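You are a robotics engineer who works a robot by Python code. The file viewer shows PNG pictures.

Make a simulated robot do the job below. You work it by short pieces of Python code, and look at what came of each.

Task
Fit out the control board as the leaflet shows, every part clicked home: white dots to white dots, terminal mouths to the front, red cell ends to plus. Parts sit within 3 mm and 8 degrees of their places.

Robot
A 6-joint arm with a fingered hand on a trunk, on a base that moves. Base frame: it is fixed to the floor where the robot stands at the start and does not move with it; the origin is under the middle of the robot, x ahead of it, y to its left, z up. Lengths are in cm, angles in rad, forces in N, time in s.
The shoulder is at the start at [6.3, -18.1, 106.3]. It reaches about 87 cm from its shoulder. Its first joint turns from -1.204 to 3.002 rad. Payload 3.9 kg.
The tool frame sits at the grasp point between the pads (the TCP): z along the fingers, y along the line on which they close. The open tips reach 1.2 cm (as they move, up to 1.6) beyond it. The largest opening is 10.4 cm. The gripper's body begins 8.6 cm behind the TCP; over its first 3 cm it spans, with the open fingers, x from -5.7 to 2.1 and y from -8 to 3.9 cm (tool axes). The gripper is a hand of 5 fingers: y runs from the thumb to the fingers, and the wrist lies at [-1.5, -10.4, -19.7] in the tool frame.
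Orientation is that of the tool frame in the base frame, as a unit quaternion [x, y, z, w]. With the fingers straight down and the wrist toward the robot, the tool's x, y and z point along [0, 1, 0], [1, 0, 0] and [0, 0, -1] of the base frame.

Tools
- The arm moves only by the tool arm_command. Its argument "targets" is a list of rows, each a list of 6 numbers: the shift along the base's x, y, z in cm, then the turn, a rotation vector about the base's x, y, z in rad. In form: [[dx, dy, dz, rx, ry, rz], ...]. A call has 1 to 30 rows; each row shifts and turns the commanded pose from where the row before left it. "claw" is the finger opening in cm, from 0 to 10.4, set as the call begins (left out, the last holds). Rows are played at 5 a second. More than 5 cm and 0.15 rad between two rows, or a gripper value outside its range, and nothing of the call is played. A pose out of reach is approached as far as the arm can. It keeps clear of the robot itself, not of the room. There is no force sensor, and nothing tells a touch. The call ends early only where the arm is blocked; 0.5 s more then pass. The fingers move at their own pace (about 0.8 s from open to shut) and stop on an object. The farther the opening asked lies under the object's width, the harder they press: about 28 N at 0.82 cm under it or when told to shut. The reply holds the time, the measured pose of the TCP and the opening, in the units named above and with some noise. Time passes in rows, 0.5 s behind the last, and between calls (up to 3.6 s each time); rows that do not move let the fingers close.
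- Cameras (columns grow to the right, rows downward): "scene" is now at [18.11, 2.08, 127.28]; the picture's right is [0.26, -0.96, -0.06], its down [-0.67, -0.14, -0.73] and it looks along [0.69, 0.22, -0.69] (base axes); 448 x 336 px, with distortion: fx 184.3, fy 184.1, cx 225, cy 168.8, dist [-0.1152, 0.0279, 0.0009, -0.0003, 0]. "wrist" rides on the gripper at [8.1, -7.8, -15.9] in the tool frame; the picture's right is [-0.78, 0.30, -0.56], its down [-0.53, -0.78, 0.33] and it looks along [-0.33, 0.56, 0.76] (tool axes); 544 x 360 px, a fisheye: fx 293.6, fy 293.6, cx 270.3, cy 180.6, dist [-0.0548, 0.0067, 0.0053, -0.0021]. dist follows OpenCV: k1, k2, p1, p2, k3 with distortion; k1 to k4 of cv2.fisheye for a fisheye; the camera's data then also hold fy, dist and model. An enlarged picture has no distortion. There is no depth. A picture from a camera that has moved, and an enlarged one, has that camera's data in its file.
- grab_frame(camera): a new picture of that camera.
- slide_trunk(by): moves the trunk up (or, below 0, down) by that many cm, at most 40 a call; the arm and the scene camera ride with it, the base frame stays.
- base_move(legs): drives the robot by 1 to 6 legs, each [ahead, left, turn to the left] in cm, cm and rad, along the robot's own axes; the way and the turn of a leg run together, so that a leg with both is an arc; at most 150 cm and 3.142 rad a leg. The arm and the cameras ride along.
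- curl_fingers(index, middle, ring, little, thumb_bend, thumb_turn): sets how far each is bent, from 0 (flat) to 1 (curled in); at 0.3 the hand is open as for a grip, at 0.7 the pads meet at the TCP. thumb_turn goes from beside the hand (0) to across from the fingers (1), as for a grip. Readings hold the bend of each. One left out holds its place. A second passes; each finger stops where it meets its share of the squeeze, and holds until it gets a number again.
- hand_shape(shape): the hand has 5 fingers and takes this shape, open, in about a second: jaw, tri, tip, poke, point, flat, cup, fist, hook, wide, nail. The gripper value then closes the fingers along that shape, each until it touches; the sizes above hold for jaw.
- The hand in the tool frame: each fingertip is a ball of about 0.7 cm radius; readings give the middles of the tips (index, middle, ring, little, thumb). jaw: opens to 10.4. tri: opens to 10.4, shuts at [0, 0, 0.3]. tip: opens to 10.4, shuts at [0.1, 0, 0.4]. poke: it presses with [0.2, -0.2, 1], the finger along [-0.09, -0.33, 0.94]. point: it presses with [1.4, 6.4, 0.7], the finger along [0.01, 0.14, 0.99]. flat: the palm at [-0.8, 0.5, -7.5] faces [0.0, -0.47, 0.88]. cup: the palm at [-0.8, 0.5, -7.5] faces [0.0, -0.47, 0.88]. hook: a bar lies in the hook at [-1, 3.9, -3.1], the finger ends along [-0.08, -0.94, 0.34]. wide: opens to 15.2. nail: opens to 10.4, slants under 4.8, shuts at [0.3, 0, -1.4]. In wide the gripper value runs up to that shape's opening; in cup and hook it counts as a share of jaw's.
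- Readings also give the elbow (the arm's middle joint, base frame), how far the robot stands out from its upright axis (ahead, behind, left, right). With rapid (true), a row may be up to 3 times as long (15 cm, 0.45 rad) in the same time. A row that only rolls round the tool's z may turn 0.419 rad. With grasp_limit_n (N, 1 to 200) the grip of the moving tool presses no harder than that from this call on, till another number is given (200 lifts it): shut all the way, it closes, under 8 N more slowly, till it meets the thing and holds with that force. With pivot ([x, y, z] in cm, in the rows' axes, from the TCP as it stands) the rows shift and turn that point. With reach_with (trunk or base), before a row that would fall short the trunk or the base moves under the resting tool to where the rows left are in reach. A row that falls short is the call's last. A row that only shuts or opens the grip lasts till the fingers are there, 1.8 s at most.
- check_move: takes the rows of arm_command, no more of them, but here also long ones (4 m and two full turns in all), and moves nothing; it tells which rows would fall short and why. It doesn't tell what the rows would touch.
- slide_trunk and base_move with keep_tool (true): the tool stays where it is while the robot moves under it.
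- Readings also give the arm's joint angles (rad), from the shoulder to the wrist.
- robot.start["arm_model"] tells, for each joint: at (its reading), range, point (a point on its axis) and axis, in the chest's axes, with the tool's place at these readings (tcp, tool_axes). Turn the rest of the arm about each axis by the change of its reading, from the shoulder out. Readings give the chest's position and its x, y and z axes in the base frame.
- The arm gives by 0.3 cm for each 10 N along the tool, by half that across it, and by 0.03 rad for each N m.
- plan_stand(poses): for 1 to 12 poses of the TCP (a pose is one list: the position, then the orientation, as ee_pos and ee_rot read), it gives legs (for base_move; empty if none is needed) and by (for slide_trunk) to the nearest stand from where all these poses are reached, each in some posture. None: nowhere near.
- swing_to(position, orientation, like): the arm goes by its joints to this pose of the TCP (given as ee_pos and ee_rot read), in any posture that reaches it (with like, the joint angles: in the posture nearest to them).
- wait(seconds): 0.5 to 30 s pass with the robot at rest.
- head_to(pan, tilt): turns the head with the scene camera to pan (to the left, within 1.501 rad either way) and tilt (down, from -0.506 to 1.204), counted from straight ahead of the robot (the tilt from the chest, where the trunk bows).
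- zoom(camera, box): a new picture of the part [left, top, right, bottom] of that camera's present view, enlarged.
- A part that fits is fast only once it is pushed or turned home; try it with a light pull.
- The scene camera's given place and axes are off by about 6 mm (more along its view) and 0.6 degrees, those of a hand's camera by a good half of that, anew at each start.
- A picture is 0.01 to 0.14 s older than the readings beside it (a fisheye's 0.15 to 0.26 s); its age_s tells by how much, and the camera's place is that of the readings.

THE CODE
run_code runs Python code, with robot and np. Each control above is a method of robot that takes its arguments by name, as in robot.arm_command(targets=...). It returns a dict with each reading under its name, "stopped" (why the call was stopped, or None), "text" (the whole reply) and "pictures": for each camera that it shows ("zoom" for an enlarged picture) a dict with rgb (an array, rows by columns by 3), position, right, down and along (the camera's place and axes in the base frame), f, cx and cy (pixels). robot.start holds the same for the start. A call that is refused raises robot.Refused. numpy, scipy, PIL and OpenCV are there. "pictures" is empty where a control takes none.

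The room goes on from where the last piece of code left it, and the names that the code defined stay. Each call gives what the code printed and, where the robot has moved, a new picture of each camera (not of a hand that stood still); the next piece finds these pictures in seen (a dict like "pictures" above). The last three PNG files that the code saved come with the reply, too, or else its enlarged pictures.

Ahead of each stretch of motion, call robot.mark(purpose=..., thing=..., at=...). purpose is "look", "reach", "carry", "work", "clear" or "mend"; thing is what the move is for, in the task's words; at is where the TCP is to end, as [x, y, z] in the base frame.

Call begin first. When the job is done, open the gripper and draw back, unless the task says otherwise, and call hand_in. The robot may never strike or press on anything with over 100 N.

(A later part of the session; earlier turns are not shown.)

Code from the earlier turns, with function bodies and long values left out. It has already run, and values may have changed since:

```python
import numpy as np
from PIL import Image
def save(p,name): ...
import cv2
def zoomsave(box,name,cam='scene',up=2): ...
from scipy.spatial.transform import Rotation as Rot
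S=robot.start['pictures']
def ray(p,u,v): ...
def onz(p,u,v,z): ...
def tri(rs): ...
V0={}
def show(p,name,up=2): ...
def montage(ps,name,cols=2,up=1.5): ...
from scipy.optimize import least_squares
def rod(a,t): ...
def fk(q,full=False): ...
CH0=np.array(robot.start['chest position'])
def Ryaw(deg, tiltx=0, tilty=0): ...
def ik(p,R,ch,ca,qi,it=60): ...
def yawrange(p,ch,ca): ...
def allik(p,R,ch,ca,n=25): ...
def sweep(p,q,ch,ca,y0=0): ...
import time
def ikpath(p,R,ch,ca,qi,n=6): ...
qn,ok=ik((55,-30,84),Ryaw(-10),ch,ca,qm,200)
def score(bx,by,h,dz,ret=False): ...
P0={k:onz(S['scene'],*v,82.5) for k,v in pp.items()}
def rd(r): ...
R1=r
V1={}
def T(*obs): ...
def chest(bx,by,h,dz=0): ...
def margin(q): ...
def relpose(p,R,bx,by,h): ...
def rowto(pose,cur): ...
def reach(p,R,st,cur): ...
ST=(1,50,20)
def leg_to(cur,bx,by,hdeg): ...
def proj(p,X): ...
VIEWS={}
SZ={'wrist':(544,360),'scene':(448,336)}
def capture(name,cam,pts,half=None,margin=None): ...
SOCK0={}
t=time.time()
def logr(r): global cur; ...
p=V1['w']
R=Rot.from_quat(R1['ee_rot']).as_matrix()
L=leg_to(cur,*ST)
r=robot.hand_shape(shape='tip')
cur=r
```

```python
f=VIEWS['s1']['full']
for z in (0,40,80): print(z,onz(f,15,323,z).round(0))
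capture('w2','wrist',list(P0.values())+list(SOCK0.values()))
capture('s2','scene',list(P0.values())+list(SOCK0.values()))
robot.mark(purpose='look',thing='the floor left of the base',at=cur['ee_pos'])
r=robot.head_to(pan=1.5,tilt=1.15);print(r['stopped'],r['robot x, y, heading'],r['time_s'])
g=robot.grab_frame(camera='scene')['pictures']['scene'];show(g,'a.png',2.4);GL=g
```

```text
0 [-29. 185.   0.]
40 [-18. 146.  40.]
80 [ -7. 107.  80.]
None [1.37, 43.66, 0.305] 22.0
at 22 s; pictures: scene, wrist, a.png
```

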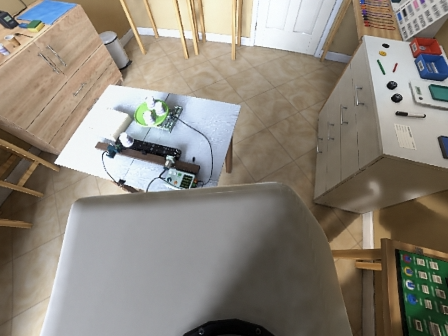

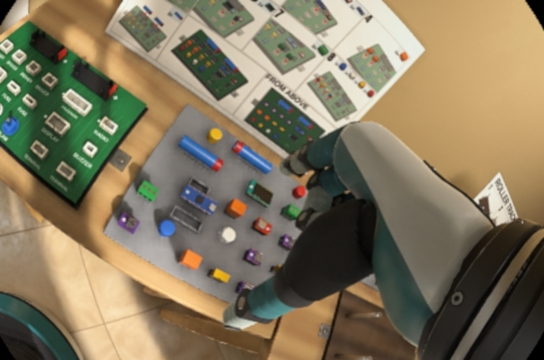

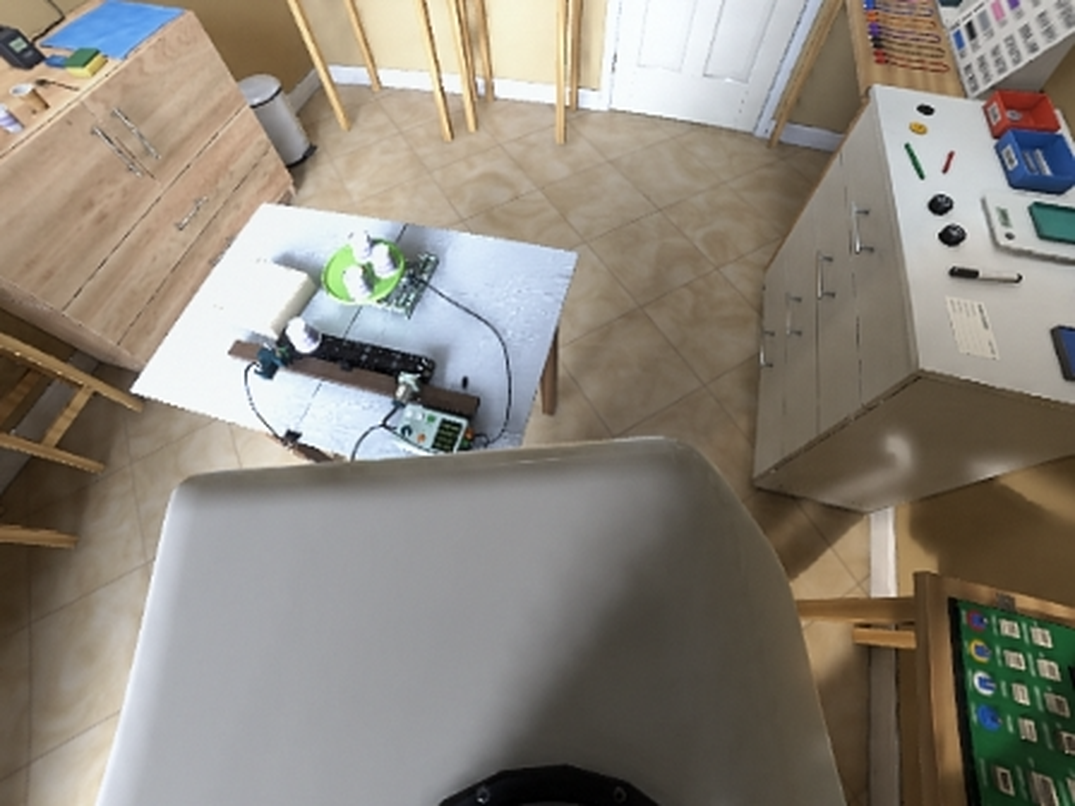

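```python
print(GL['position'])
za=zoomsave([50,80,250,200],'a.png',up=2.4)
show({'rgb':f['rgb'][280:336,0:70]},'b.png',10)
for z in (45,55,65,70,75,80):
    print(z,[onz(GL,u/2.4,v/2.4,z)[:2].round(0).tolist() for u,v in((577,252),(265,204),(131,391),(522,445),(345,461))], onz(f,15,322,z)[:2].round(0))
print('leg foot',onz(GL,548/2.4,413/2.4,0).round(0))
```

```text
[  0.25  49.02 144.7 ]
Traceback (most recent call last):
  File "code26", line 3, in <module>
    za=zoomsave([50,80,250,200],'a.png',up=2.4)
  File "code2", line 6, in zoomsave
    Image.fromarray(im).resize((im.shape[1]*up,im.shape[0]*up),Image.LANCZOS).save(name)
    ~~~~~~~~~~~~~~~~~~~~~~~~~~^^^^^^^^^^^^^^^^^^^^^^^^^^^^^^^^^^^^^^^^^^^^^^^
TypeError: 'float' object cannot be interpreted as an integer
at 22 s; pictures: 182_zoom.png
```

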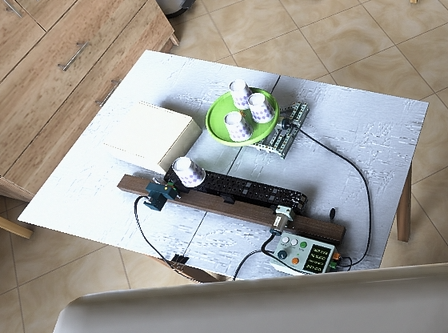

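```python
show({'rgb':f['rgb'][280:336,0:70]},'b.png',10)
for z in (45,55,65,70,75,80):
    print(z,[onz(GL,u/2.4,v/2.4,z)[:2].round(0).tolist() for u,v in((577,252),(265,204),(131,391),(522,445),(345,461))], onz(f,15,322,z)[:2].round(0))
print('leg foot',onz(GL,548/2.4,413/2.4,0).round(0))
print(tri([ray(GL,577/2.4,252/2.4),ray(f,15,322)]))
print('cabinet',onz(GL,756/2.4,486/2.4,0).round(0))
```

```text
45 [[-13.0, 143.0], [-123.0, 145.0], [-126.0, 71.0], [-14.0, 81.0], [-55.0, 67.0]] [-17. 142.]
55 [[-12.0, 134.0], [-110.0, 136.0], [-113.0, 69.0], [-13.0, 78.0], [-49.0, 65.0]] [-14. 132.]
65 [[-10.0, 124.0], [-98.0, 126.0], [-101.0, 67.0], [-11.0, 75.0], [-44.0, 64.0]] [-11. 122.]
70 [[-10.0, 119.0], [-92.0, 121.0], [-94.0, 65.0], [-10.0, 73.0], [-41.0, 63.0]] [-10. 117.]
75 [[-9.0, 115.0], [-86.0, 116.0], [-88.0, 64.0], [-10.0, 71.0], [-38.0, 62.0]] [ -9. 113.]
80 [[-8.0, 110.0], [-79.0, 112.0], [-82.0, 63.0], [-9.0, 70.0], [-35.0, 61.0]] [ -7. 108.]
leg foot [-14. 109.   0.]
(array([ -9.55104805, 117.17998982,  71.34836997]), [0.7546365032645473, 0.7546365032645233])
cabinet [60. 98.  0.]
at 22 s; pictures: b.png
```

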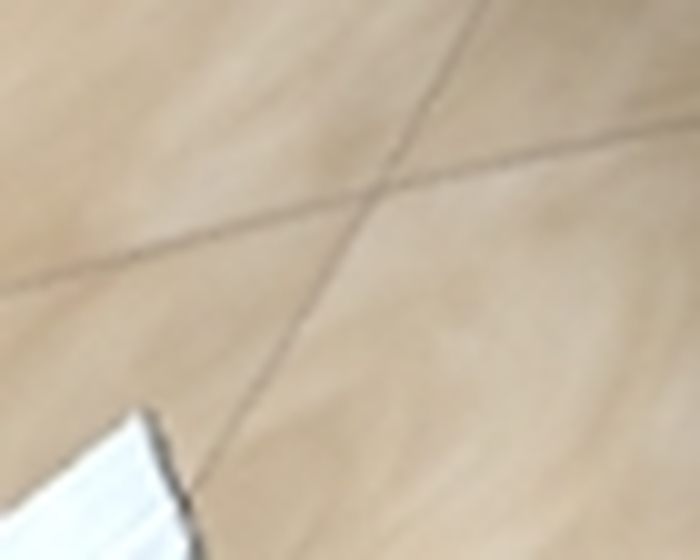

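```python
def detJ(q):
    x,Rx,pts,axs=fk(q,True);w=pts[4]
    Jm=np.vstack([np.cross(axs,w-pts).T/30,axs.T]);return np.linalg.det(Jm)
SG=np.sign(detJ(qn))
def qual(p,R,st):
    ch,ca=chest(*st);q,ok=ikpath(p,R,ch,ca,qn,10)
    if not ok: return '   X     '
    return '%5.2f/%.2f'%(q[1],SG*detJ(q))
TT=[('S1+90',(64.2,55.7,84),90),('S2',(64.1,52.1,84),0),('S2up',(64.1,52.1,88),0),('S3',(64,48.4,84),0),('R1',(60.3,55.9,85),0),('R1+90',(60.3,55.9,85),90),('R2',(60.3,52.2,85),0),('F1',(60.1,48.4,85),0),('K1+70',(56.3,56,85),70),('K4',(56,45,85),0),('H1',(67.9,49.5,84),0),('rad+90',(63.6,33.4,84),90),
 ('drvB-90',P0['drvB'],-90),('radio-90',P0['radio'],-90),('drvC',P0['drvC'],0),('drvCup',P0['drvC']+[0,0,5],0),('drvD',P0['drvD'],0),('drvDup',P0['drvD']+[0,0,5],0),('fuse1',P0['fuse1'],0),('fuse1up',P0['fuse1']+[0,0,5],0),('fuse2',P0['fuse2'],0),('fuse2up',P0['fuse2']+[0,0,5],0),('buzzer',P0['buzzer'],0),('term2',P0['term2'],0),('relay1',P0['relay1']+[0,0,5],0),('relay2',P0['relay2']+[0,0,5],0),('kred',P0['kred'],-30),('cell2',P0['cell2'],0)]
sts=[(1.4,43.7,17.5),(1.4,43.7,22),(1.4,43.7,26),(1.4,43.7,30),(1.4,43.7,35),(0,40,28),(-3,38,30),(6,47,22),(6,47,27)]
print('%9s'%'',*['%10s'%('%g,%g,%g'%s) for s in sts])
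for n,p,y in TT: print('%9s'%n,*['%10s'%qual(p,Ryaw(y),s) for s in sts])
```

```text
1.4,43.7,17.5 1.4,43.7,22 1.4,43.7,26 1.4,43.7,30 1.4,43.7,35    0,40,28   -3,38,30    6,47,22    6,47,27
    S1+90 -0.09/0.26 -0.01/0.90  0.06/1.12  0.14/1.23  0.25/1.27  0.05/0.71     X       0.02/1.40  0.12/1.37
       S2 -0.30/1.34 -0.23/1.39 -0.16/1.41 -0.09/1.41  0.01/1.38 -0.17/1.40 -0.12/1.29 -0.25/1.33 -0.15/1.30
     S2up -0.32/1.42 -0.25/1.44 -0.17/1.45 -0.10/1.42  0.01/1.36 -0.18/1.47 -0.13/1.42 -0.26/1.32 -0.16/1.27
       S3 -0.25/1.38 -0.17/1.40 -0.10/1.39 -0.02/1.37  0.09/1.30 -0.11/1.42 -0.07/1.37 -0.17/1.29 -0.07/1.23
       R1     X      -0.36/1.38 -0.29/1.40 -0.22/1.40 -0.13/1.37 -0.28/1.42 -0.23/1.38 -0.40/1.25 -0.31/1.24
    R1+90 -0.13/1.29 -0.05/1.37  0.03/1.39  0.12/1.38  0.24/1.32  0.02/1.33  0.05/0.98 -0.02/1.38  0.09/1.30
       R2 -0.37/1.35 -0.30/1.37 -0.23/1.37 -0.15/1.35 -0.05/1.29 -0.23/1.42 -0.18/1.43 -0.33/1.21 -0.23/1.17
       F1 -0.31/1.35 -0.23/1.34 -0.16/1.31 -0.08/1.27  0.03/1.18 -0.17/1.39 -0.12/1.44 -0.24/1.15 -0.14/1.09
    K1+70 -0.23/1.44 -0.15/1.41 -0.07/1.35  0.02/1.28  0.15/1.17 -0.08/1.42 -0.04/1.44 -0.14/1.20 -0.03/1.10
       K4 -0.32/1.20 -0.23/1.16 -0.15/1.12 -0.06/1.05  0.06/0.96 -0.17/1.21 -0.12/1.32 -0.23/0.93 -0.12/0.87
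       H1 -0.21/1.26 -0.14/1.35 -0.07/1.39  0.01/1.40  0.11/1.37 -0.08/1.33 -0.04/1.09 -0.14/1.38 -0.04/1.35
   rad+90  0.31/1.12  0.42/1.14  0.52/1.12  0.64/1.05  0.80/0.91  0.48/1.13  0.46/0.97  0.54/1.12  0.70/0.98
  drvB-90  0.38/1.25  0.50/1.07  0.62/0.89  0.76/0.69  1.00/0.41  0.56/0.96  0.54/1.06  0.65/0.77  0.86/0.51
 radio-90  0.32/1.29  0.42/1.27  0.51/1.19  0.61/1.08  0.76/0.88  0.48/1.22  0.47/1.13  0.53/1.17  0.66/0.98
     drvC  0.77/0.69  0.94/0.47  1.15/0.23     X          X       1.06/0.33  0.98/0.44  1.35/0.05     X     
   drvCup  0.89/0.54  1.19/0.21     X          X          X          X       1.28/0.13     X          X     
     drvD  0.76/0.78  0.91/0.58  1.07/0.38  1.28/0.14     X       1.02/0.43  0.96/0.53  1.16/0.26     X     
   drvDup  0.86/0.69  1.07/0.42  1.42/0.04     X          X       1.29/0.15  1.14/0.33     X          X     
    fuse1  0.75/0.58  0.95/0.36  1.26/0.09     X          X       1.06/0.25  0.96/0.37     X          X     
  fuse1up  0.92/0.39     X          X          X          X          X          X          X          X     
    fuse2  0.88/0.60  1.07/0.35  1.33/0.08     X          X       1.24/0.16  1.12/0.29     X          X     
  fuse2up  1.04/0.42     X          X          X          X          X          X          X          X     
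   buzzer  1.05/0.33     X          X          X          X          X          X          X          X     
    term2  0.65/0.86  0.78/0.74  0.90/0.60  1.04/0.43  1.26/0.17  0.87/0.65  0.82/0.68  0.96/0.54  1.16/0.27
   relay1  0.69/0.56  0.95/0.32     X          X          X       1.09/0.19  0.95/0.35     X          X     
   relay2  0.61/0.91  0.78/0.71  0.97/0.48  1.28/0.14     X       0.88/0.58  0.82/0.69  1.08/0.31     X     
     kred  0.50/0.79  0.61/0.82  0.71/0.78  0.82/0.70  0.97/0.54  0.68/0.83  0.65/0.72  0.74/0.81  0.90/0.64
    cell2  0.46/0.97  0.57/0.93  0.68/0.85  0.80/0.73  0.96/0.53  0.64/0.89  0.61/0.84  0.71/0.83  0.87/0.63
at 22 s; pictures: none, as the robot has not moved
```

```python
CH1=np.array([-2.3,-0.38,126.45])
def chest(bx,by,h,dz=0):
    Rz=Rot.from_euler('z',h,degrees=True).as_matrix();s=-dz/19.
    c=CH1*(1-s)+CH0*s
    return np.array([bx,by,0])+Rz@c,Rz@Rot.from_euler('y',0.0225*(1-s)+0.2043*s).as_matrix()
def qual(p,R,st):
    ch,ca=chest(*st);q,ok=ikpath(p,R,ch,ca,qn,10)
    if not ok: return '   X     '
    return '%5.2f/%.2f%s'%(q[1],SG*detJ(q),'*' if (q[5]<-1.9 or q[3]>2.42 or q[0]<-1.05) else ' ')
sts=[(1.4,43.7,28,-6),(1.4,43.7,28,-12),(1.4,43.7,32,-12),(1.4,43.7,30,-19),(-3,39,33,-8),(-3,39,33,-14),(-6,37,35,-14),(-6,37,35,-19),(-9,35,37,-19)]
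print('%9s'%'',*['%11s'%('%d,%d,%g,%d'%s) for s in sts])
for n,p,y in TT: print('%9s'%n,*['%11s'%qual(p,Ryaw(y),s) for s in sts])
```

```text
1,43,28,-6 1,43,28,-12 1,43,32,-12 1,43,30,-19 -3,39,33,-8 -3,39,33,-14 -6,37,35,-14 -6,37,35,-19 -9,35,37,-19
    S1+90  0.12/1.36   0.14/1.28   0.25/1.21   0.22/1.07*  0.17/1.21   0.19/1.30   0.21/1.16   0.22/1.23   0.24/0.97 
       S2 -0.15/1.39  -0.17/1.29  -0.07/1.21  -0.13/1.10  -0.07/1.49  -0.07/1.43  -0.02/1.51  -0.02/1.46   0.03/1.52 
     S2up -0.16/1.37  -0.17/1.25  -0.07/1.17  -0.13/1.08* -0.07/1.49  -0.07/1.41  -0.02/1.51  -0.02/1.45   0.03/1.52 
       S3 -0.07/1.31  -0.08/1.18   0.03/1.08  -0.02/0.96   0.00/1.43   0.01/1.32   0.05/1.43   0.06/1.35   0.10/1.44 
       R1 -0.30/1.34  -0.33/1.23  -0.24/1.17  -0.32/1.06  -0.20/1.49  -0.22/1.41  -0.15/1.51  -0.16/1.46  -0.09/1.54 
    R1+90  0.09/1.32   0.10/1.14   0.23/1.05       X       0.14/1.35   0.16/1.26   0.19/1.30   0.21/1.23   0.23/1.24 
       R2 -0.22/1.26  -0.25/1.13  -0.15/1.05  -0.22/0.94  -0.13/1.41  -0.15/1.31  -0.08/1.43  -0.09/1.34  -0.02/1.45 
       F1 -0.14/1.16  -0.16/1.01  -0.05/0.91  -0.11/0.81* -0.06/1.31  -0.06/1.17  -0.00/1.30  -0.00/1.20   0.05/1.33 
    K1+70 -0.03/1.13  -0.03/0.92   0.10/0.82       X       0.05/1.26   0.05/1.08   0.10/1.21   0.11/1.08   0.15/1.22 
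       K4 -0.13/0.92  -0.15/0.75  -0.02/0.66       X      -0.05/1.06  -0.05/0.89   0.01/1.02   0.02/0.91*  0.08/1.04 
       H1 -0.04/1.44  -0.04/1.35   0.06/1.26   0.01/1.16   0.03/1.48   0.03/1.46   0.07/1.50   0.08/1.48   0.12/1.49 
   rad+90  0.69/0.99   0.81/0.83   1.01/0.65   1.08/0.55   0.69/1.00   0.80/0.88   0.75/0.94   0.82/0.85   0.76/0.89 
  drvB-90  0.91/0.40*      X           X           X           X           X           X           X           X     
 radio-90  0.66/0.94*      X           X           X       0.68/0.94*      X           X           X           X     
     drvC      X           X           X           X           X           X           X           X           X     
   drvCup      X           X           X           X           X           X           X           X           X     
     drvD      X           X           X           X           X           X           X           X           X     
   drvDup      X           X           X           X           X           X           X           X           X     
    fuse1      X           X           X           X           X           X           X           X           X     
  fuse1up      X           X           X           X           X           X           X           X           X     
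    fuse2      X           X           X           X           X           X           X           X           X     
  fuse2up      X           X           X           X           X           X           X           X           X     
   buzzer      X           X           X           X           X           X           X           X           X     
    term2  1.30/0.16       X           X           X       1.40/0.08       X           X           X           X     
   relay1      X           X           X           X           X           X           X           X           X     
   relay2      X           X           X           X           X           X           X           X           X     
     kred  0.92/0.66   1.18/0.34       X           X       0.94/0.65   1.17/0.36   1.04/0.54   1.22/0.31   1.07/0.51 
    cell2  0.89/0.66   1.14/0.36       X           X       0.91/0.67   1.12/0.41   1.01/0.57   1.17/0.37   1.04/0.55
at 22 s; pictures: none, as the robot has not moved
```

```python
def chest(bx,by,h,dz=0):
    Rz=Rot.from_euler('z',h,degrees=True).as_matrix();s=max(-dz/19.,-0.12)
    c=CH1*(1-s)+CH0*s;c[2]=CH1[2]+dz
    return np.array([bx,by,0])+Rz@c,Rz@Rot.from_euler('y',0.0225*(1-s)+0.2043*s).as_matrix()
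print(Ryaw(0,0,20)@[-1.5,-10.4,-19.7],Ryaw(0,0,-20)@[-1.5,-10.4,-19.7])
cf=[((1.4,43.7,17.5,0),20),((1.4,43.7,22,0),20),((1.4,43.7,26,0),20),((1.4,43.7,22,0),10),((1.4,43.7,26,0),10),((1.4,43.7,26,5),0),((1.4,43.7,26,5),10),((1.4,43.7,17.5,0),30),((1.4,43.7,22,0),30)]
print('%9s'%'',*['%11s'%('%g,%d t%d'%(s[2],s[3],t)) for s,t in cf])
for n,p,y in TT: print('%9s'%n,*['%11s'%qual(p,Ryaw(y,0,t if y==0 else 0),s) for s,t in cf])
```

```text
[-10.4         -8.14733575  17.99891441] [-10.4          5.32825789  19.02497484]
           17.5,0 t20    22,0 t20    26,0 t20    22,0 t10    26,0 t10     26,5 t0    26,5 t10  17.5,0 t30    22,0 t30
    S1+90 -0.09/0.00  -0.01/0.87   0.06/1.11  -0.01/0.87   0.06/1.11   0.06/0.00   0.06/0.00  -0.09/0.00  -0.01/0.87 
       S2 -0.20/1.30  -0.12/1.30  -0.04/1.28  -0.18/1.35  -0.11/1.35  -0.15/1.29  -0.10/1.26  -0.14/1.26  -0.05/1.24 
     S2up -0.21/1.35  -0.13/1.33  -0.05/1.29  -0.19/1.39  -0.12/1.37  -0.16/1.39  -0.10/1.34  -0.15/1.30  -0.06/1.27 
       S3 -0.13/1.31  -0.04/1.28   0.04/1.24  -0.11/1.35  -0.03/1.32  -0.09/1.32  -0.03/1.27  -0.06/1.26   0.03/1.22 
       R1 -0.33/1.27  -0.26/1.27  -0.18/1.25  -0.31/1.33  -0.24/1.33  -0.26/1.33  -0.22/1.28  -0.27/1.23  -0.19/1.21 
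    R1+90 -0.13/1.28  -0.05/1.37   0.03/1.39  -0.05/1.37   0.03/1.39   0.03/1.25   0.03/1.25  -0.13/1.28  -0.05/1.37 
       R2 -0.26/1.27  -0.18/1.25  -0.10/1.21  -0.25/1.31  -0.17/1.29  -0.20/1.35  -0.15/1.28  -0.19/1.23  -0.11/1.19 
       F1 -0.18/1.25  -0.09/1.20  -0.01/1.14  -0.17/1.27  -0.09/1.23  -0.14/1.33  -0.08/1.25  -0.10/1.20  -0.01/1.14 
    K1+70 -0.23/1.45  -0.15/1.41  -0.07/1.36  -0.15/1.41  -0.07/1.36  -0.06/1.41  -0.06/1.41  -0.23/1.45  -0.15/1.41 
       K4 -0.15/1.09  -0.05/1.02   0.04/0.94  -0.15/1.09  -0.06/1.03  -0.13/1.20  -0.05/1.11  -0.05/1.04   0.05/0.96 
       H1 -0.11/1.26  -0.03/1.29   0.05/1.28  -0.09/1.33  -0.01/1.34  -0.06/1.18  -0.01/1.17  -0.05/1.23   0.04/1.23 
   rad+90  0.30/1.11   0.41/1.14   0.52/1.12   0.41/1.14   0.52/1.12   0.46/1.00   0.46/1.00   0.30/1.11   0.41/1.14 
  drvB-90  0.38/1.26   0.49/1.09   0.61/0.91   0.49/1.09   0.61/0.91   0.52/1.14   0.52/1.14   0.38/1.26   0.49/1.09 
 radio-90  0.32/1.28   0.42/1.27   0.51/1.20   0.42/1.27   0.51/1.20   0.45/1.12   0.45/1.12   0.32/1.28   0.42/1.27 
     drvC  0.92/0.55   1.09/0.31   1.30/0.09   1.03/0.38   1.24/0.15   0.88/0.52   0.96/0.42   0.96/0.52   1.12/0.30 
   drvCup  1.08/0.38   1.48/0.02       X       1.35/0.08       X       1.09/0.30   1.19/0.19   1.12/0.36   1.42/0.08 
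     drvD  0.86/0.65   1.00/0.48   1.15/0.30   0.97/0.52   1.12/0.32   0.87/0.56   0.93/0.48   0.88/0.59   1.00/0.48 
   drvDup  0.97/0.59   1.16/0.34   1.43/0.08   1.13/0.36   1.52/0.00   1.03/0.43   1.09/0.35   0.98/0.58   1.15/0.39 
    fuse1  0.96/0.40   1.17/0.17       X       1.08/0.26       X       0.86/0.46   0.96/0.35   1.02/0.34   1.23/0.11 
  fuse1up  1.22/0.16       X           X           X           X       1.14/0.19   1.34/0.04   1.29/0.11       X     
    fuse2  0.99/0.49   1.17/0.25   1.41/0.05   1.13/0.29   1.37/0.06   0.97/0.42   1.04/0.33   1.00/0.51   1.16/0.33 
  fuse2up  1.17/0.32   1.68/0.03       X           X           X       1.23/0.17   1.31/0.10   1.16/0.36   1.41/0.15 
   buzzer  1.19/0.21   1.47/0.02       X       1.45/0.02       X       1.10/0.23   1.16/0.16   1.19/0.27   1.39/0.15 
    term2  0.74/0.62   0.86/0.57   0.98/0.48   0.83/0.66   0.95/0.53   0.77/0.63   0.82/0.53   0.75/0.17   0.86/0.38 
   relay1  0.99/0.35       X           X       1.17/0.16       X       0.89/0.40   1.05/0.26   1.08/0.27   1.43/0.03 
   relay2  0.78/0.76   0.96/0.53   1.17/0.27   0.88/0.61   1.08/0.36   0.79/0.69   0.88/0.58   0.84/0.71   1.01/0.47 
     kred  0.50/0.77   0.60/0.81   0.70/0.78   0.60/0.81   0.70/0.78   0.62/0.55   0.62/0.55   0.50/0.77   0.60/0.81 
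    cell2  0.58/0.72   0.69/0.73   0.79/0.66   0.63/0.84   0.74/0.76   0.59/0.75   0.65/0.65   0.61/0.43   0.72/0.55
at 22 s; pictures: none, as the robot has not moved
```

```python
robot.mark(purpose='look',thing='control board and parts',at=cur['ee_pos'])
r=robot.head_to(pan=-0.6,tilt=0.85);print(r['stopped'],r['ee_pos'],r['ee_rot']);cur=r
VIEWS['s0']=dict(cam='scene',full=S['scene'],tiles=[V0[k] for k in('bL','bR','mA','mB','mC','mD')])
VIEWS['s0b']=dict(cam='scene',full=V1['b'],tiles=[V1['b'],V1['m']])
VIEWS['w0b']=dict(cam='wrist',full=V1['w'],tiles=[V1['w']])
def tile_for(v,X,rad=1.0):
    best=None
    for t in v['tiles']:
        uv=proj(t,X)[0];h,w=t['rgb'].shape[:2]
        d=(np.array(X)-t['position'])@t['along']
        m=min(uv[0],uv[1],w-uv[0],h-uv[1])/t['f']*d
        sc=min(m,rad)*100+t['f']/1000+m*0.01
        if d>0 and m>0 and(best is None or sc>best[0]):best=(sc,t)
    return best[1] if best else None
def rect(v,c,half=(1.6,1.6),res=0.01,t=None):
    """top view on plane z=c[2]: up=+x, right=-y"""
    t=t or tile_for(v,c,max(half))
    if t is None:return None
    xs=c[0]+half[0]-(np.arange(int(round(2*half[0]/res)))+.5)*res;ys=c[1]+half[1]-(np.arange(int(round(2*half[1]/res)))+.5)*res
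    Xg,Yg=np.meshgrid(xs,ys,indexing='ij');uv=proj(t,np.c_[Xg.ravel(),Yg.ravel(),np.full(Xg.size,c[2])]).astype(np.float32)
    im=cv2.remap(np.asarray(t['rgb']).astype(np.uint8),uv[:,0].reshape(Xg.shape),uv[:,1].reshape(Xg.shape),cv2.INTER_CUBIC)
    return im,xs,ys
DOT0={k:onz(V1['m'],u/2,v/2,82.6) for k,(u,v) in dict(drvA=(146,380),drvB=(627,504),drvC=(604,384),drvD=(746,315),proc=(343,258),radio=(657,295),disp=(568,187)).items()}
DOT0['buzzer']=onz(V1['m'],728/2,521/2,83.3)
for k,(u,v) in dict(bdisp=(510,350),bproc=(556,273),bradio=(712,310)).items(): DOT0[k]=onz(V1['b'],u/2,v/2,82.3)
ims=[]
for vn in('s0','s0b','s1','s2','w0b','w1','w2'):
    for k,c in DOT0.items():
        o=rect(VIEWS[vn],c,(1.2,1.2),0.02);ims.append(o[0] if o else np.zeros((120,120,3),np.uint8))
montage(ims,'a.png',cols=len(DOT0),up=1)
```

```text
None [55.47, 18.24, 98.99] [0.721, 0.692, 0.0, 0.0]
at 24 s; pictures: scene, wrist, a.png
```

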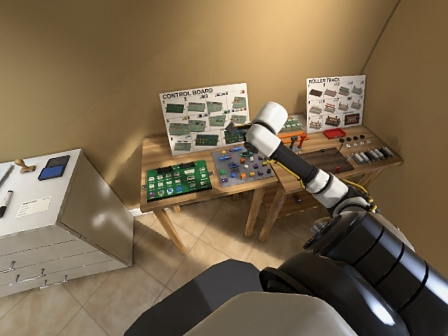

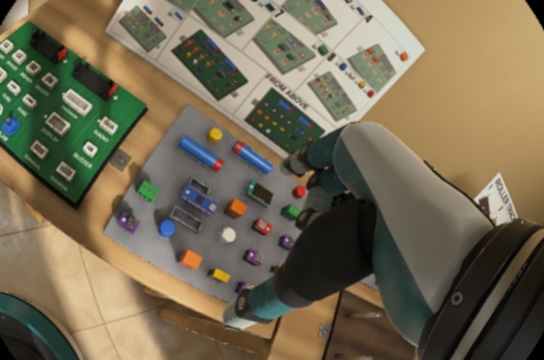

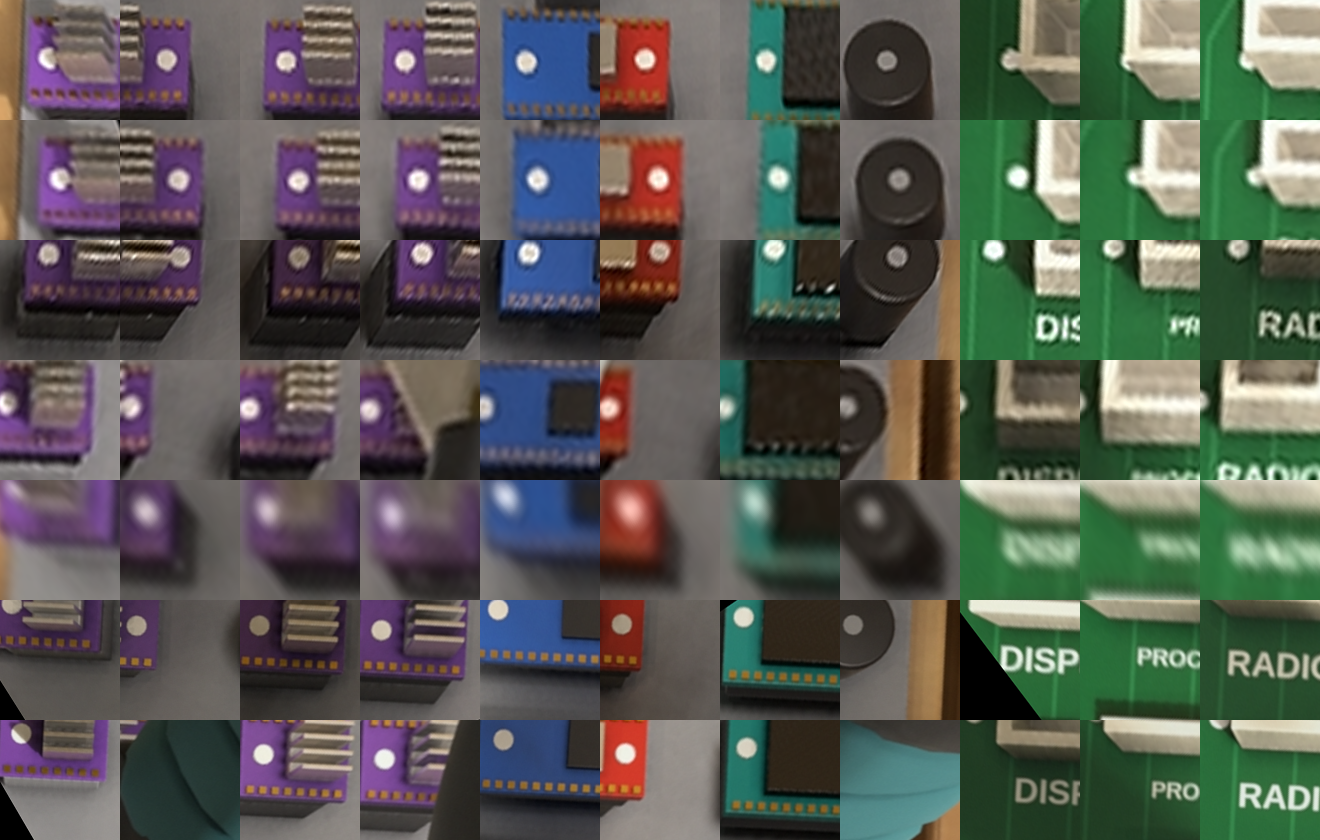

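```python
from scipy import ndimage as ndi
CAL={'wrist':np.zeros(6),'scene':np.zeros(6)}
def campose(t,cam,cal=None):
    c=CAL[cam] if cal is None else cal
    R=np.c_[t['right'],t['down'],t['along']];U,_,Vt=np.linalg.svd(R);R=U@Vt
    return np.array(t['position'])+R@c[:3],R@Rot.from_rotvec(c[3:]).as_matrix()
def fix(t,cam):
    o,R=campose(t,cam);d=dict(t);d.update(position=o,right=R[:,0],down=R[:,1],along=R[:,2]);return d
def cv(vn):
    v=VIEWS[vn];return dict(cam=v['cam'],tiles=[fix(t,v['cam']) for t in v['tiles']],full=fix(v['full'],v['cam']),raw=v['tiles'])
def finddot(v,c,win=1.4,rad=0.17,res=0.01):
    t=tile_for(v,c,win)
    if t is None:return None
    im,xs,ys=rect(v,c,(win,win),res,t);g=im.min(2).astype(np.float32)
    n=int(rad*1.7/res);yy,xx=np.mgrid[-n:n+1,-n:n+1];rr=np.hypot(xx,yy)*res
    k=ndi.gaussian_filter((rr<rad).astype(np.float32),2)
    sc=cv2.matchTemplate(g,k,cv2.TM_CCOEFF_NORMED);amp=cv2.matchTemplate(g,k-k.mean(),cv2.TM_CCORR)/((k-k.mean())**2).sum()
    sc=np.where(amp>25,sc,0);i,j=np.unravel_index(sc.argmax(),sc.shape)
    sub=g[i:i+2*n+1,j:j+2*n+1];lo=np.median(sub[(rr>rad*1.3)&(rr<rad*1.65)]);hi=np.median(sub[rr<rad*0.5])
    w=np.clip(((sub-lo)/(hi-lo+1e-6)-0.3)/0.4,0,1)*(rr<rad*1.35)
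    di,dj=(w*yy).sum()/(w.sum()+1e-9),(w*xx).sum()/(w.sum()+1e-9)
    X=np.array([xs[0]-(i+n+di)*res,ys[0]-(j+n+dj)*res,c[2]]);uv=proj(t,X)[0]
    return dict(xy=((uv[0]-t['cx'])/t['f'],(uv[1]-t['cy'])/t['f']),sc=float(sc[i,j]),X=X,r=np.sqrt(w.sum()/np.pi)*res,f=t['f'])
OBS={}
def detect(vn,D,win=1.4,thr=0.85,verbose=True):
    v=cv(vn);out=[]
    for k,c in D.items():
        d=finddot(v,c,win)
        if d and d['sc']>thr: OBS[(vn,k)]=d;out.append('%s %.2f r%.3f %s'%(k,d['sc'],d['r'],(d['X']-c)[:2].round(2)))
        else: OBS.pop((vn,k),None)
    if verbose: print(vn,'; '.join(out))
for vn in('s0','s0b','s1','s2','w0b','w1','w2'): detect(vn,DOT0,1.7,0.8)
```

```text
s0 drvA 0.83 r0.182 [0.02 0.26]; drvB 0.87 r0.205 [0.   0.27]; drvC 0.89 r0.203 [-0.03  0.28]; drvD 0.89 r0.205 [-0.02  0.3 ]; proc 0.85 r0.211 [-0.04  0.27]; radio 0.91 r0.200 [0.01 0.29]; disp 0.90 r0.203 [-0.02  0.28]; buzzer 0.92 r0.197 [-0.02  0.26]
s0b drvA 0.88 r0.192 [0.04 0.05]; drvB 0.88 r0.206 [0.   0.02]; drvC 0.92 r0.198 [-0.02  0.03]; drvD 0.91 r0.198 [0.   0.03]; proc 0.87 r0.205 [0.01 0.05]; radio 0.91 r0.197 [0.03 0.03]; disp 0.90 r0.195 [0.05 0.03]; buzzer 0.90 r0.203 [0.01 0.02]; bdisp 0.89 r0.196 [0.06 0.04]
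s1 drvA 0.85 r0.211 [0.92 0.22]; drvC 0.80 r0.217 [0.86 0.01]; drvD 0.85 r0.211 [ 0.93 -0.05]; proc 0.84 r0.214 [0.94 0.21]; radio 0.90 r0.204 [ 0.97 -0.  ]; disp 0.87 r0.207 [1.02 0.11]; buzzer 0.88 r0.205 [0.87 0.05]; bdisp 0.89 r0.202 [1.01 0.52]; bproc 0.87 r0.207 [1.05 0.53]; bradio 0.89 r0.204 [1.05 0.43]
s2 drvA 0.87 r0.174 [0.31 1.1 ]; drvB 0.82 r0.196 [0.26 0.99]; drvC 0.92 r0.194 [0.22 1.02]; drvD 0.91 r0.186 [0.19 1.01]; proc 0.87 r0.201 [0.24 1.12]; radio 0.92 r0.186 [0.23 1.02]; disp 0.93 r0.179 [0.23 1.11]; buzzer 0.93 r0.184 [0.26 1.07]; bdisp 0.91 r0.198 [0.34 1.27]; bproc 0.92 r0.193 [0.35 1.29]; bradio 0.89 r0.196 [0.37 1.26]
w0b drvA 0.81 r0.163 [1.   0.92]; drvB 0.84 r0.175 [0.58 0.67]; drvC 0.86 r0.171 [0.59 0.64]; drvD 0.86 r0.170 [0.51 0.55]; proc 0.81 r0.178 [0.88 0.69]; radio 0.82 r0.177 [0.63 0.59]; disp 0.81 r0.172 [0.76 0.51]; buzzer 0.86 r0.173 [0.54 0.57]
w1 drvA 0.85 r0.203 [1.12 0.97]; drvB 0.87 r0.200 [0.68 0.86]; drvC 0.84 r0.205 [0.69 0.81]; drvD 0.87 r0.204 [0.59 0.77]; proc 0.82 r0.210 [1.01 0.84]; radio 0.90 r0.200 [0.71 0.76]; disp 0.87 r0.204 [0.85 0.73]; buzzer 0.91 r0.196 [0.7  0.94]
w2 drvC 0.87 r0.202 [0.52 0.73]; drvD 0.90 r0.200 [0.42 0.71]; proc 0.82 r0.209 [0.8  0.73]; radio 0.91 r0.200 [0.53 0.69]; disp 0.88 r0.204 [0.64 0.67]; bdisp 0.86 r0.208 [1.36 0.92]; bradio 0.84 r0.199 [1.22 0.82]
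at 24 s; pictures: none, as the robot has not moved
```

```python
finddot.__defaults__=(1.4,0.2,0.01)
for vn in('s0','s0b','s1','s2','w0b','w1','w2'): detect(vn,DOT0,1.7,0.8,False)
OBS.pop(('s0','drvA'),None);OBS.pop(('s0b','drvA'),None);OBS.pop(('w0b','drvA'),None)
PTS={k:v.copy() for k,v in DOT0.items()}
def BA(sig_view=(0.02,0.0005),verbose=True,use=None):
    obs={k:v for k,v in OBS.items() if use is None or use(k[0])}
    names=sorted({k for _,k in obs});vns=sorted({v for v,_ in obs})
    n=len(names);R0={v:campose(VIEWS[v]['tiles'][0],VIEWS[v]['cam'],np.zeros(6)) for v in vns}
    iv=np.array([vns.index(v) for v,_ in obs]);ip=np.array([names.index(k) for _,k in obs]);xy=np.array([o['xy'] for o in obs.values()])
    sg=np.array([0.35/min(o['f'],1800 if VIEWS[v]['cam']=='wrist' else 1100)*(3 if v=='w0b' else 1) for (v,_),o in obs.items()])
    isw=np.array([VIEWS[v]['cam']=='wrist' for v in vns]);O0=np.array([R0[v][0] for v in vns]);RR0=np.array([R0[v][1] for v in vns])
    X0=np.array([PTS[k] for k in names])
    def unpack(x): return x[:6],x[6:12],x[12:12+3*n].reshape(-1,3),x[12+3*n:].reshape(-1,6)
    def res(x,ret=False):
        cw,cs,X,dv=unpack(x);c=np.where(isw[:,None],cw,cs)+dv
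        O=O0+np.einsum('vij,vj->vi',RR0,c[:,:3]);R=RR0@Rot.from_rotvec(c[:,3:]).as_matrix()
        pc=np.einsum('oji,oj->oi',R[iv],X[ip]-O[iv]);e=pc[:,:2]/pc[:,2:]-xy
        if ret:return e*pc[:,2:]
        return np.r_[(e/sg[:,None]).ravel(),cw[:3]/0.25,cw[3:]/0.005,cs[:3]/0.5,cs[3:]/0.008,(dv[:,:3]/sig_view[0]).ravel(),(dv[:,3:]/sig_view[1]).ravel(),((X-X0)/5).ravel()]
    x0=np.r_[CAL['wrist'],CAL['scene'],X0.ravel(),np.zeros(6*len(vns))]
    s=least_squares(res,x0,loss='soft_l1',f_scale=3,x_scale='jac');cw,cs,X,dv=unpack(s.x);e=res(s.x,True)
    cov=np.linalg.inv(s.jac.T@s.jac);sd=np.sqrt(np.diag(cov))
    if verbose:
        print('cost',s.cost,'n',len(obs)*2);print('wrist',cw.round(4),'+-',sd[:6].round(4));print('scene',cs.round(4),'+-',sd[6:12].round(4))
        for i,v in enumerate(vns):print(' ',v,'rms cm %.3f'%np.sqrt((e[iv==i]**2).mean()),'dv',dv[i,:3].round(3),(dv[i,3:]*1000).round(2))
        for i,k in enumerate(names):print(' ',k,X[i].round(2),sd[12+3*i:15+3*i].round(2))
    return cw,cs,dict(zip(names,X)),dict(zip(vns,dv))
cw,cs,X,dv=BA()
cw,cs,X,dv=BA((0.1,0.002))
```

```text
cost 22.45322233826959 n 114
wrist [ 0.216   0.1591  0.1436  0.0031  0.0048 -0.005 ] +- [0.1788 0.1094 0.1454 0.002  0.0017 0.0012]
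scene [ 0.1265 -0.2603  0.2005  0.0039  0.0027  0.0126] +- [0.1092 0.1574 0.1487 0.0012 0.0012 0.001 ]
  s0 rms cm 0.004 dv [-0.006 -0.004  0.001] [ 0.2  -0.21  0.04]
  s0b rms cm 0.004 dv [-0.002  0.     0.002] [ 0.02 -0.05  0.05]
  s1 rms cm 0.011 dv [ 0.006  0.005 -0.   ] [-0.29  0.22 -0.12]
  s2 rms cm 0.009 dv [ 0.002 -0.002 -0.003] [0.08 0.05 0.07]
  w0b rms cm 0.025 dv [ 0.002 -0.002  0.001] [0.04 0.08 0.08]
  w1 rms cm 0.003 dv [0.028 0.048 0.014] [-0.73  0.74 -0.82]
  w2 rms cm 0.003 dv [-0.029 -0.042 -0.014] [ 0.71 -0.79  0.65]
  bdisp [61.4  42.28 81.96] [0.09 0.11 0.22]
  bproc [65.75 42.43 81.56] [0.78 0.11 0.92]
  bradio [65.01 35.63 82.1 ] [0.72 0.13 0.86]
  buzzer [55.12  4.88 82.89] [0.09 0.11 0.22]
  disp [68.78 13.26 82.31] [0.1  0.12 0.22]
  drvA [56.1  26.36 82.38] [0.08 0.11 0.21]
  drvB [55.28  8.37 82.37] [0.09 0.11 0.22]
  drvC [59.85 10.08 82.39] [0.09 0.11 0.22]
  drvD [64.15  5.5  82.39] [0.1  0.11 0.22]
  proc [63.17 20.99 82.34] [0.09 0.11 0.22]
  radio [64.3   8.89 82.39] [0.1  0.11 0.22]
cost 6.927974109647193 n 114
wrist [ 0.0994  0.1223  0.1067  0.0014  0.0043 -0.0049] +- [0.2071 0.1764 0.2004 0.0031 0.0028 0.0026]
scene [ 0.0895 -0.2129  0.2395  0.0034  0.0023  0.0131] +- [0.197  0.2179 0.2221 0.0027 0.0025 0.0027]
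  s0 rms cm 0.003 dv [-0.028 -0.003  0.015] [ 0.33 -0.37  0.09]
  s0b rms cm 0.004 dv [-0.002  0.001  0.021] [ 0.08 -0.07  0.52]
  s1 rms cm 0.007 dv [ 0.003 -0.004  0.016] [-0.15  0.49 -0.12]
  s2 rms cm 0.008 dv [ 0.03  -0.003 -0.043] [-0.05  0.09  0.23]
  w0b rms cm 0.010 dv [ 0.009 -0.014  0.001] [0.28 0.17 0.32]
  w1 rms cm 0.001 dv [0.028 0.072 0.029] [-0.57  1.06 -1.75]
  w2 rms cm 0.001 dv [-0.021 -0.037 -0.013] [ 0.5  -0.56  0.62]
  bdisp [61.32 42.35 81.95] [0.22 0.2  0.28]
  bproc [65.36 42.48 81.91] [0.84 0.2  0.99]
  bradio [64.69 35.72 82.36] [0.76 0.21 0.91]
  buzzer [55.04  4.98 82.85] [0.21 0.21 0.26]
  disp [68.68 13.34 82.27] [0.23 0.21 0.27]
  drvA [56.01 26.44 82.35] [0.2  0.19 0.26]
  drvB [55.19  8.46 82.34] [0.21 0.2  0.26]
  drvC [59.77 10.17 82.35] [0.22 0.21 0.26]
  drvD [64.05  5.6  82.35] [0.23 0.22 0.27]
  proc [63.09 21.07 82.29] [0.22 0.2  0.27]
  radio [64.21  8.98 82.35] [0.23 0.21 0.27]
at 24 s; pictures: none, as the robot has not moved
```

```python
cw,cs,X,dv=BA((0.05,0.001),False);CAL['wrist']=cw;CAL['scene']=cs;PTS.update(X);print(cw,cs,X['drvA'],X['bdisp'])
def mosaic(v,x0,x1,y0,y1,z,res=0.025):
    xs=x1-(np.arange(int((x1-x0)/res))+.5)*res;ys=y1-(np.arange(int((y1-y0)/res))+.5)*res
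    Xg,Yg=np.meshgrid(xs,ys,indexing='ij');W=np.c_[Xg.ravel(),Yg.ravel(),np.full(Xg.size,z)]
    out=np.zeros(Xg.shape+(3,),np.uint8);best=np.zeros(Xg.shape)
    for t in v['tiles']:
        uv=proj(t,W).astype(np.float32);u=uv[:,0].reshape(Xg.shape);w=uv[:,1].reshape(Xg.shape);h,wd=t['rgb'].shape[:2]
        m=np.minimum(np.minimum(u,wd-1-u),np.minimum(w,h-1-w))
        im=cv2.remap(np.asarray(t['rgb']).astype(np.uint8),u,w,cv2.INTER_CUBIC);k=m>best;out[k]=im[k];best[k]=m[k]
    return out,xs,ys
def grid(o,step=1.0,lab=1,col=(255,255,0),ticks=True):
    im,xs,ys=o;im=im.copy();res=abs(xs[1]-xs[0])
    for x in np.arange(np.ceil(xs[-1]/step)*step,xs[0],step):
        i=int(round((xs[0]-x)/res));cv2.line(im,(0,i),(10,i),col,1)
        if abs(x/lab-round(x/lab))<1e-6:cv2.putText(im,'%g'%round(x,2),(12,i+4),0,0.4,col,1,cv2.LINE_AA)
    for y in np.arange(np.ceil(ys[-1]/step)*step,ys[0],step):
        j=int(round((ys[0]-y)/res));cv2.line(im,(j,0),(j,10),col,1)
        if abs(y/lab-round(y/lab))<1e-6:cv2.putText(im,'%g'%round(y,2),(j-8,22),0,0.4,col,1,cv2.LINE_AA)
    return im
o=mosaic(cv('w1'),52,76,2,28,82.35,0.02);Image.fromarray(grid(o)).save('a.png')
o=mosaic(cv('s2'),53,72,30,61,82.7,0.025);Image.fromarray(grid(o)).save('b.png')
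zoomsave([200,110,380,345],'c.png',cam='wrist');
```

```text
[ 0.14832353  0.14823584  0.14867738  0.00209803  0.00479292 -0.00501455] [ 0.11637918 -0.21727805  0.22568658  0.0036838   0.00255324  0.01298579] [56.0576873  26.38823032 82.32800602] [61.36455088 42.30851723 81.92835677]
at 24 s; pictures: a.png, b.png, c.png
```

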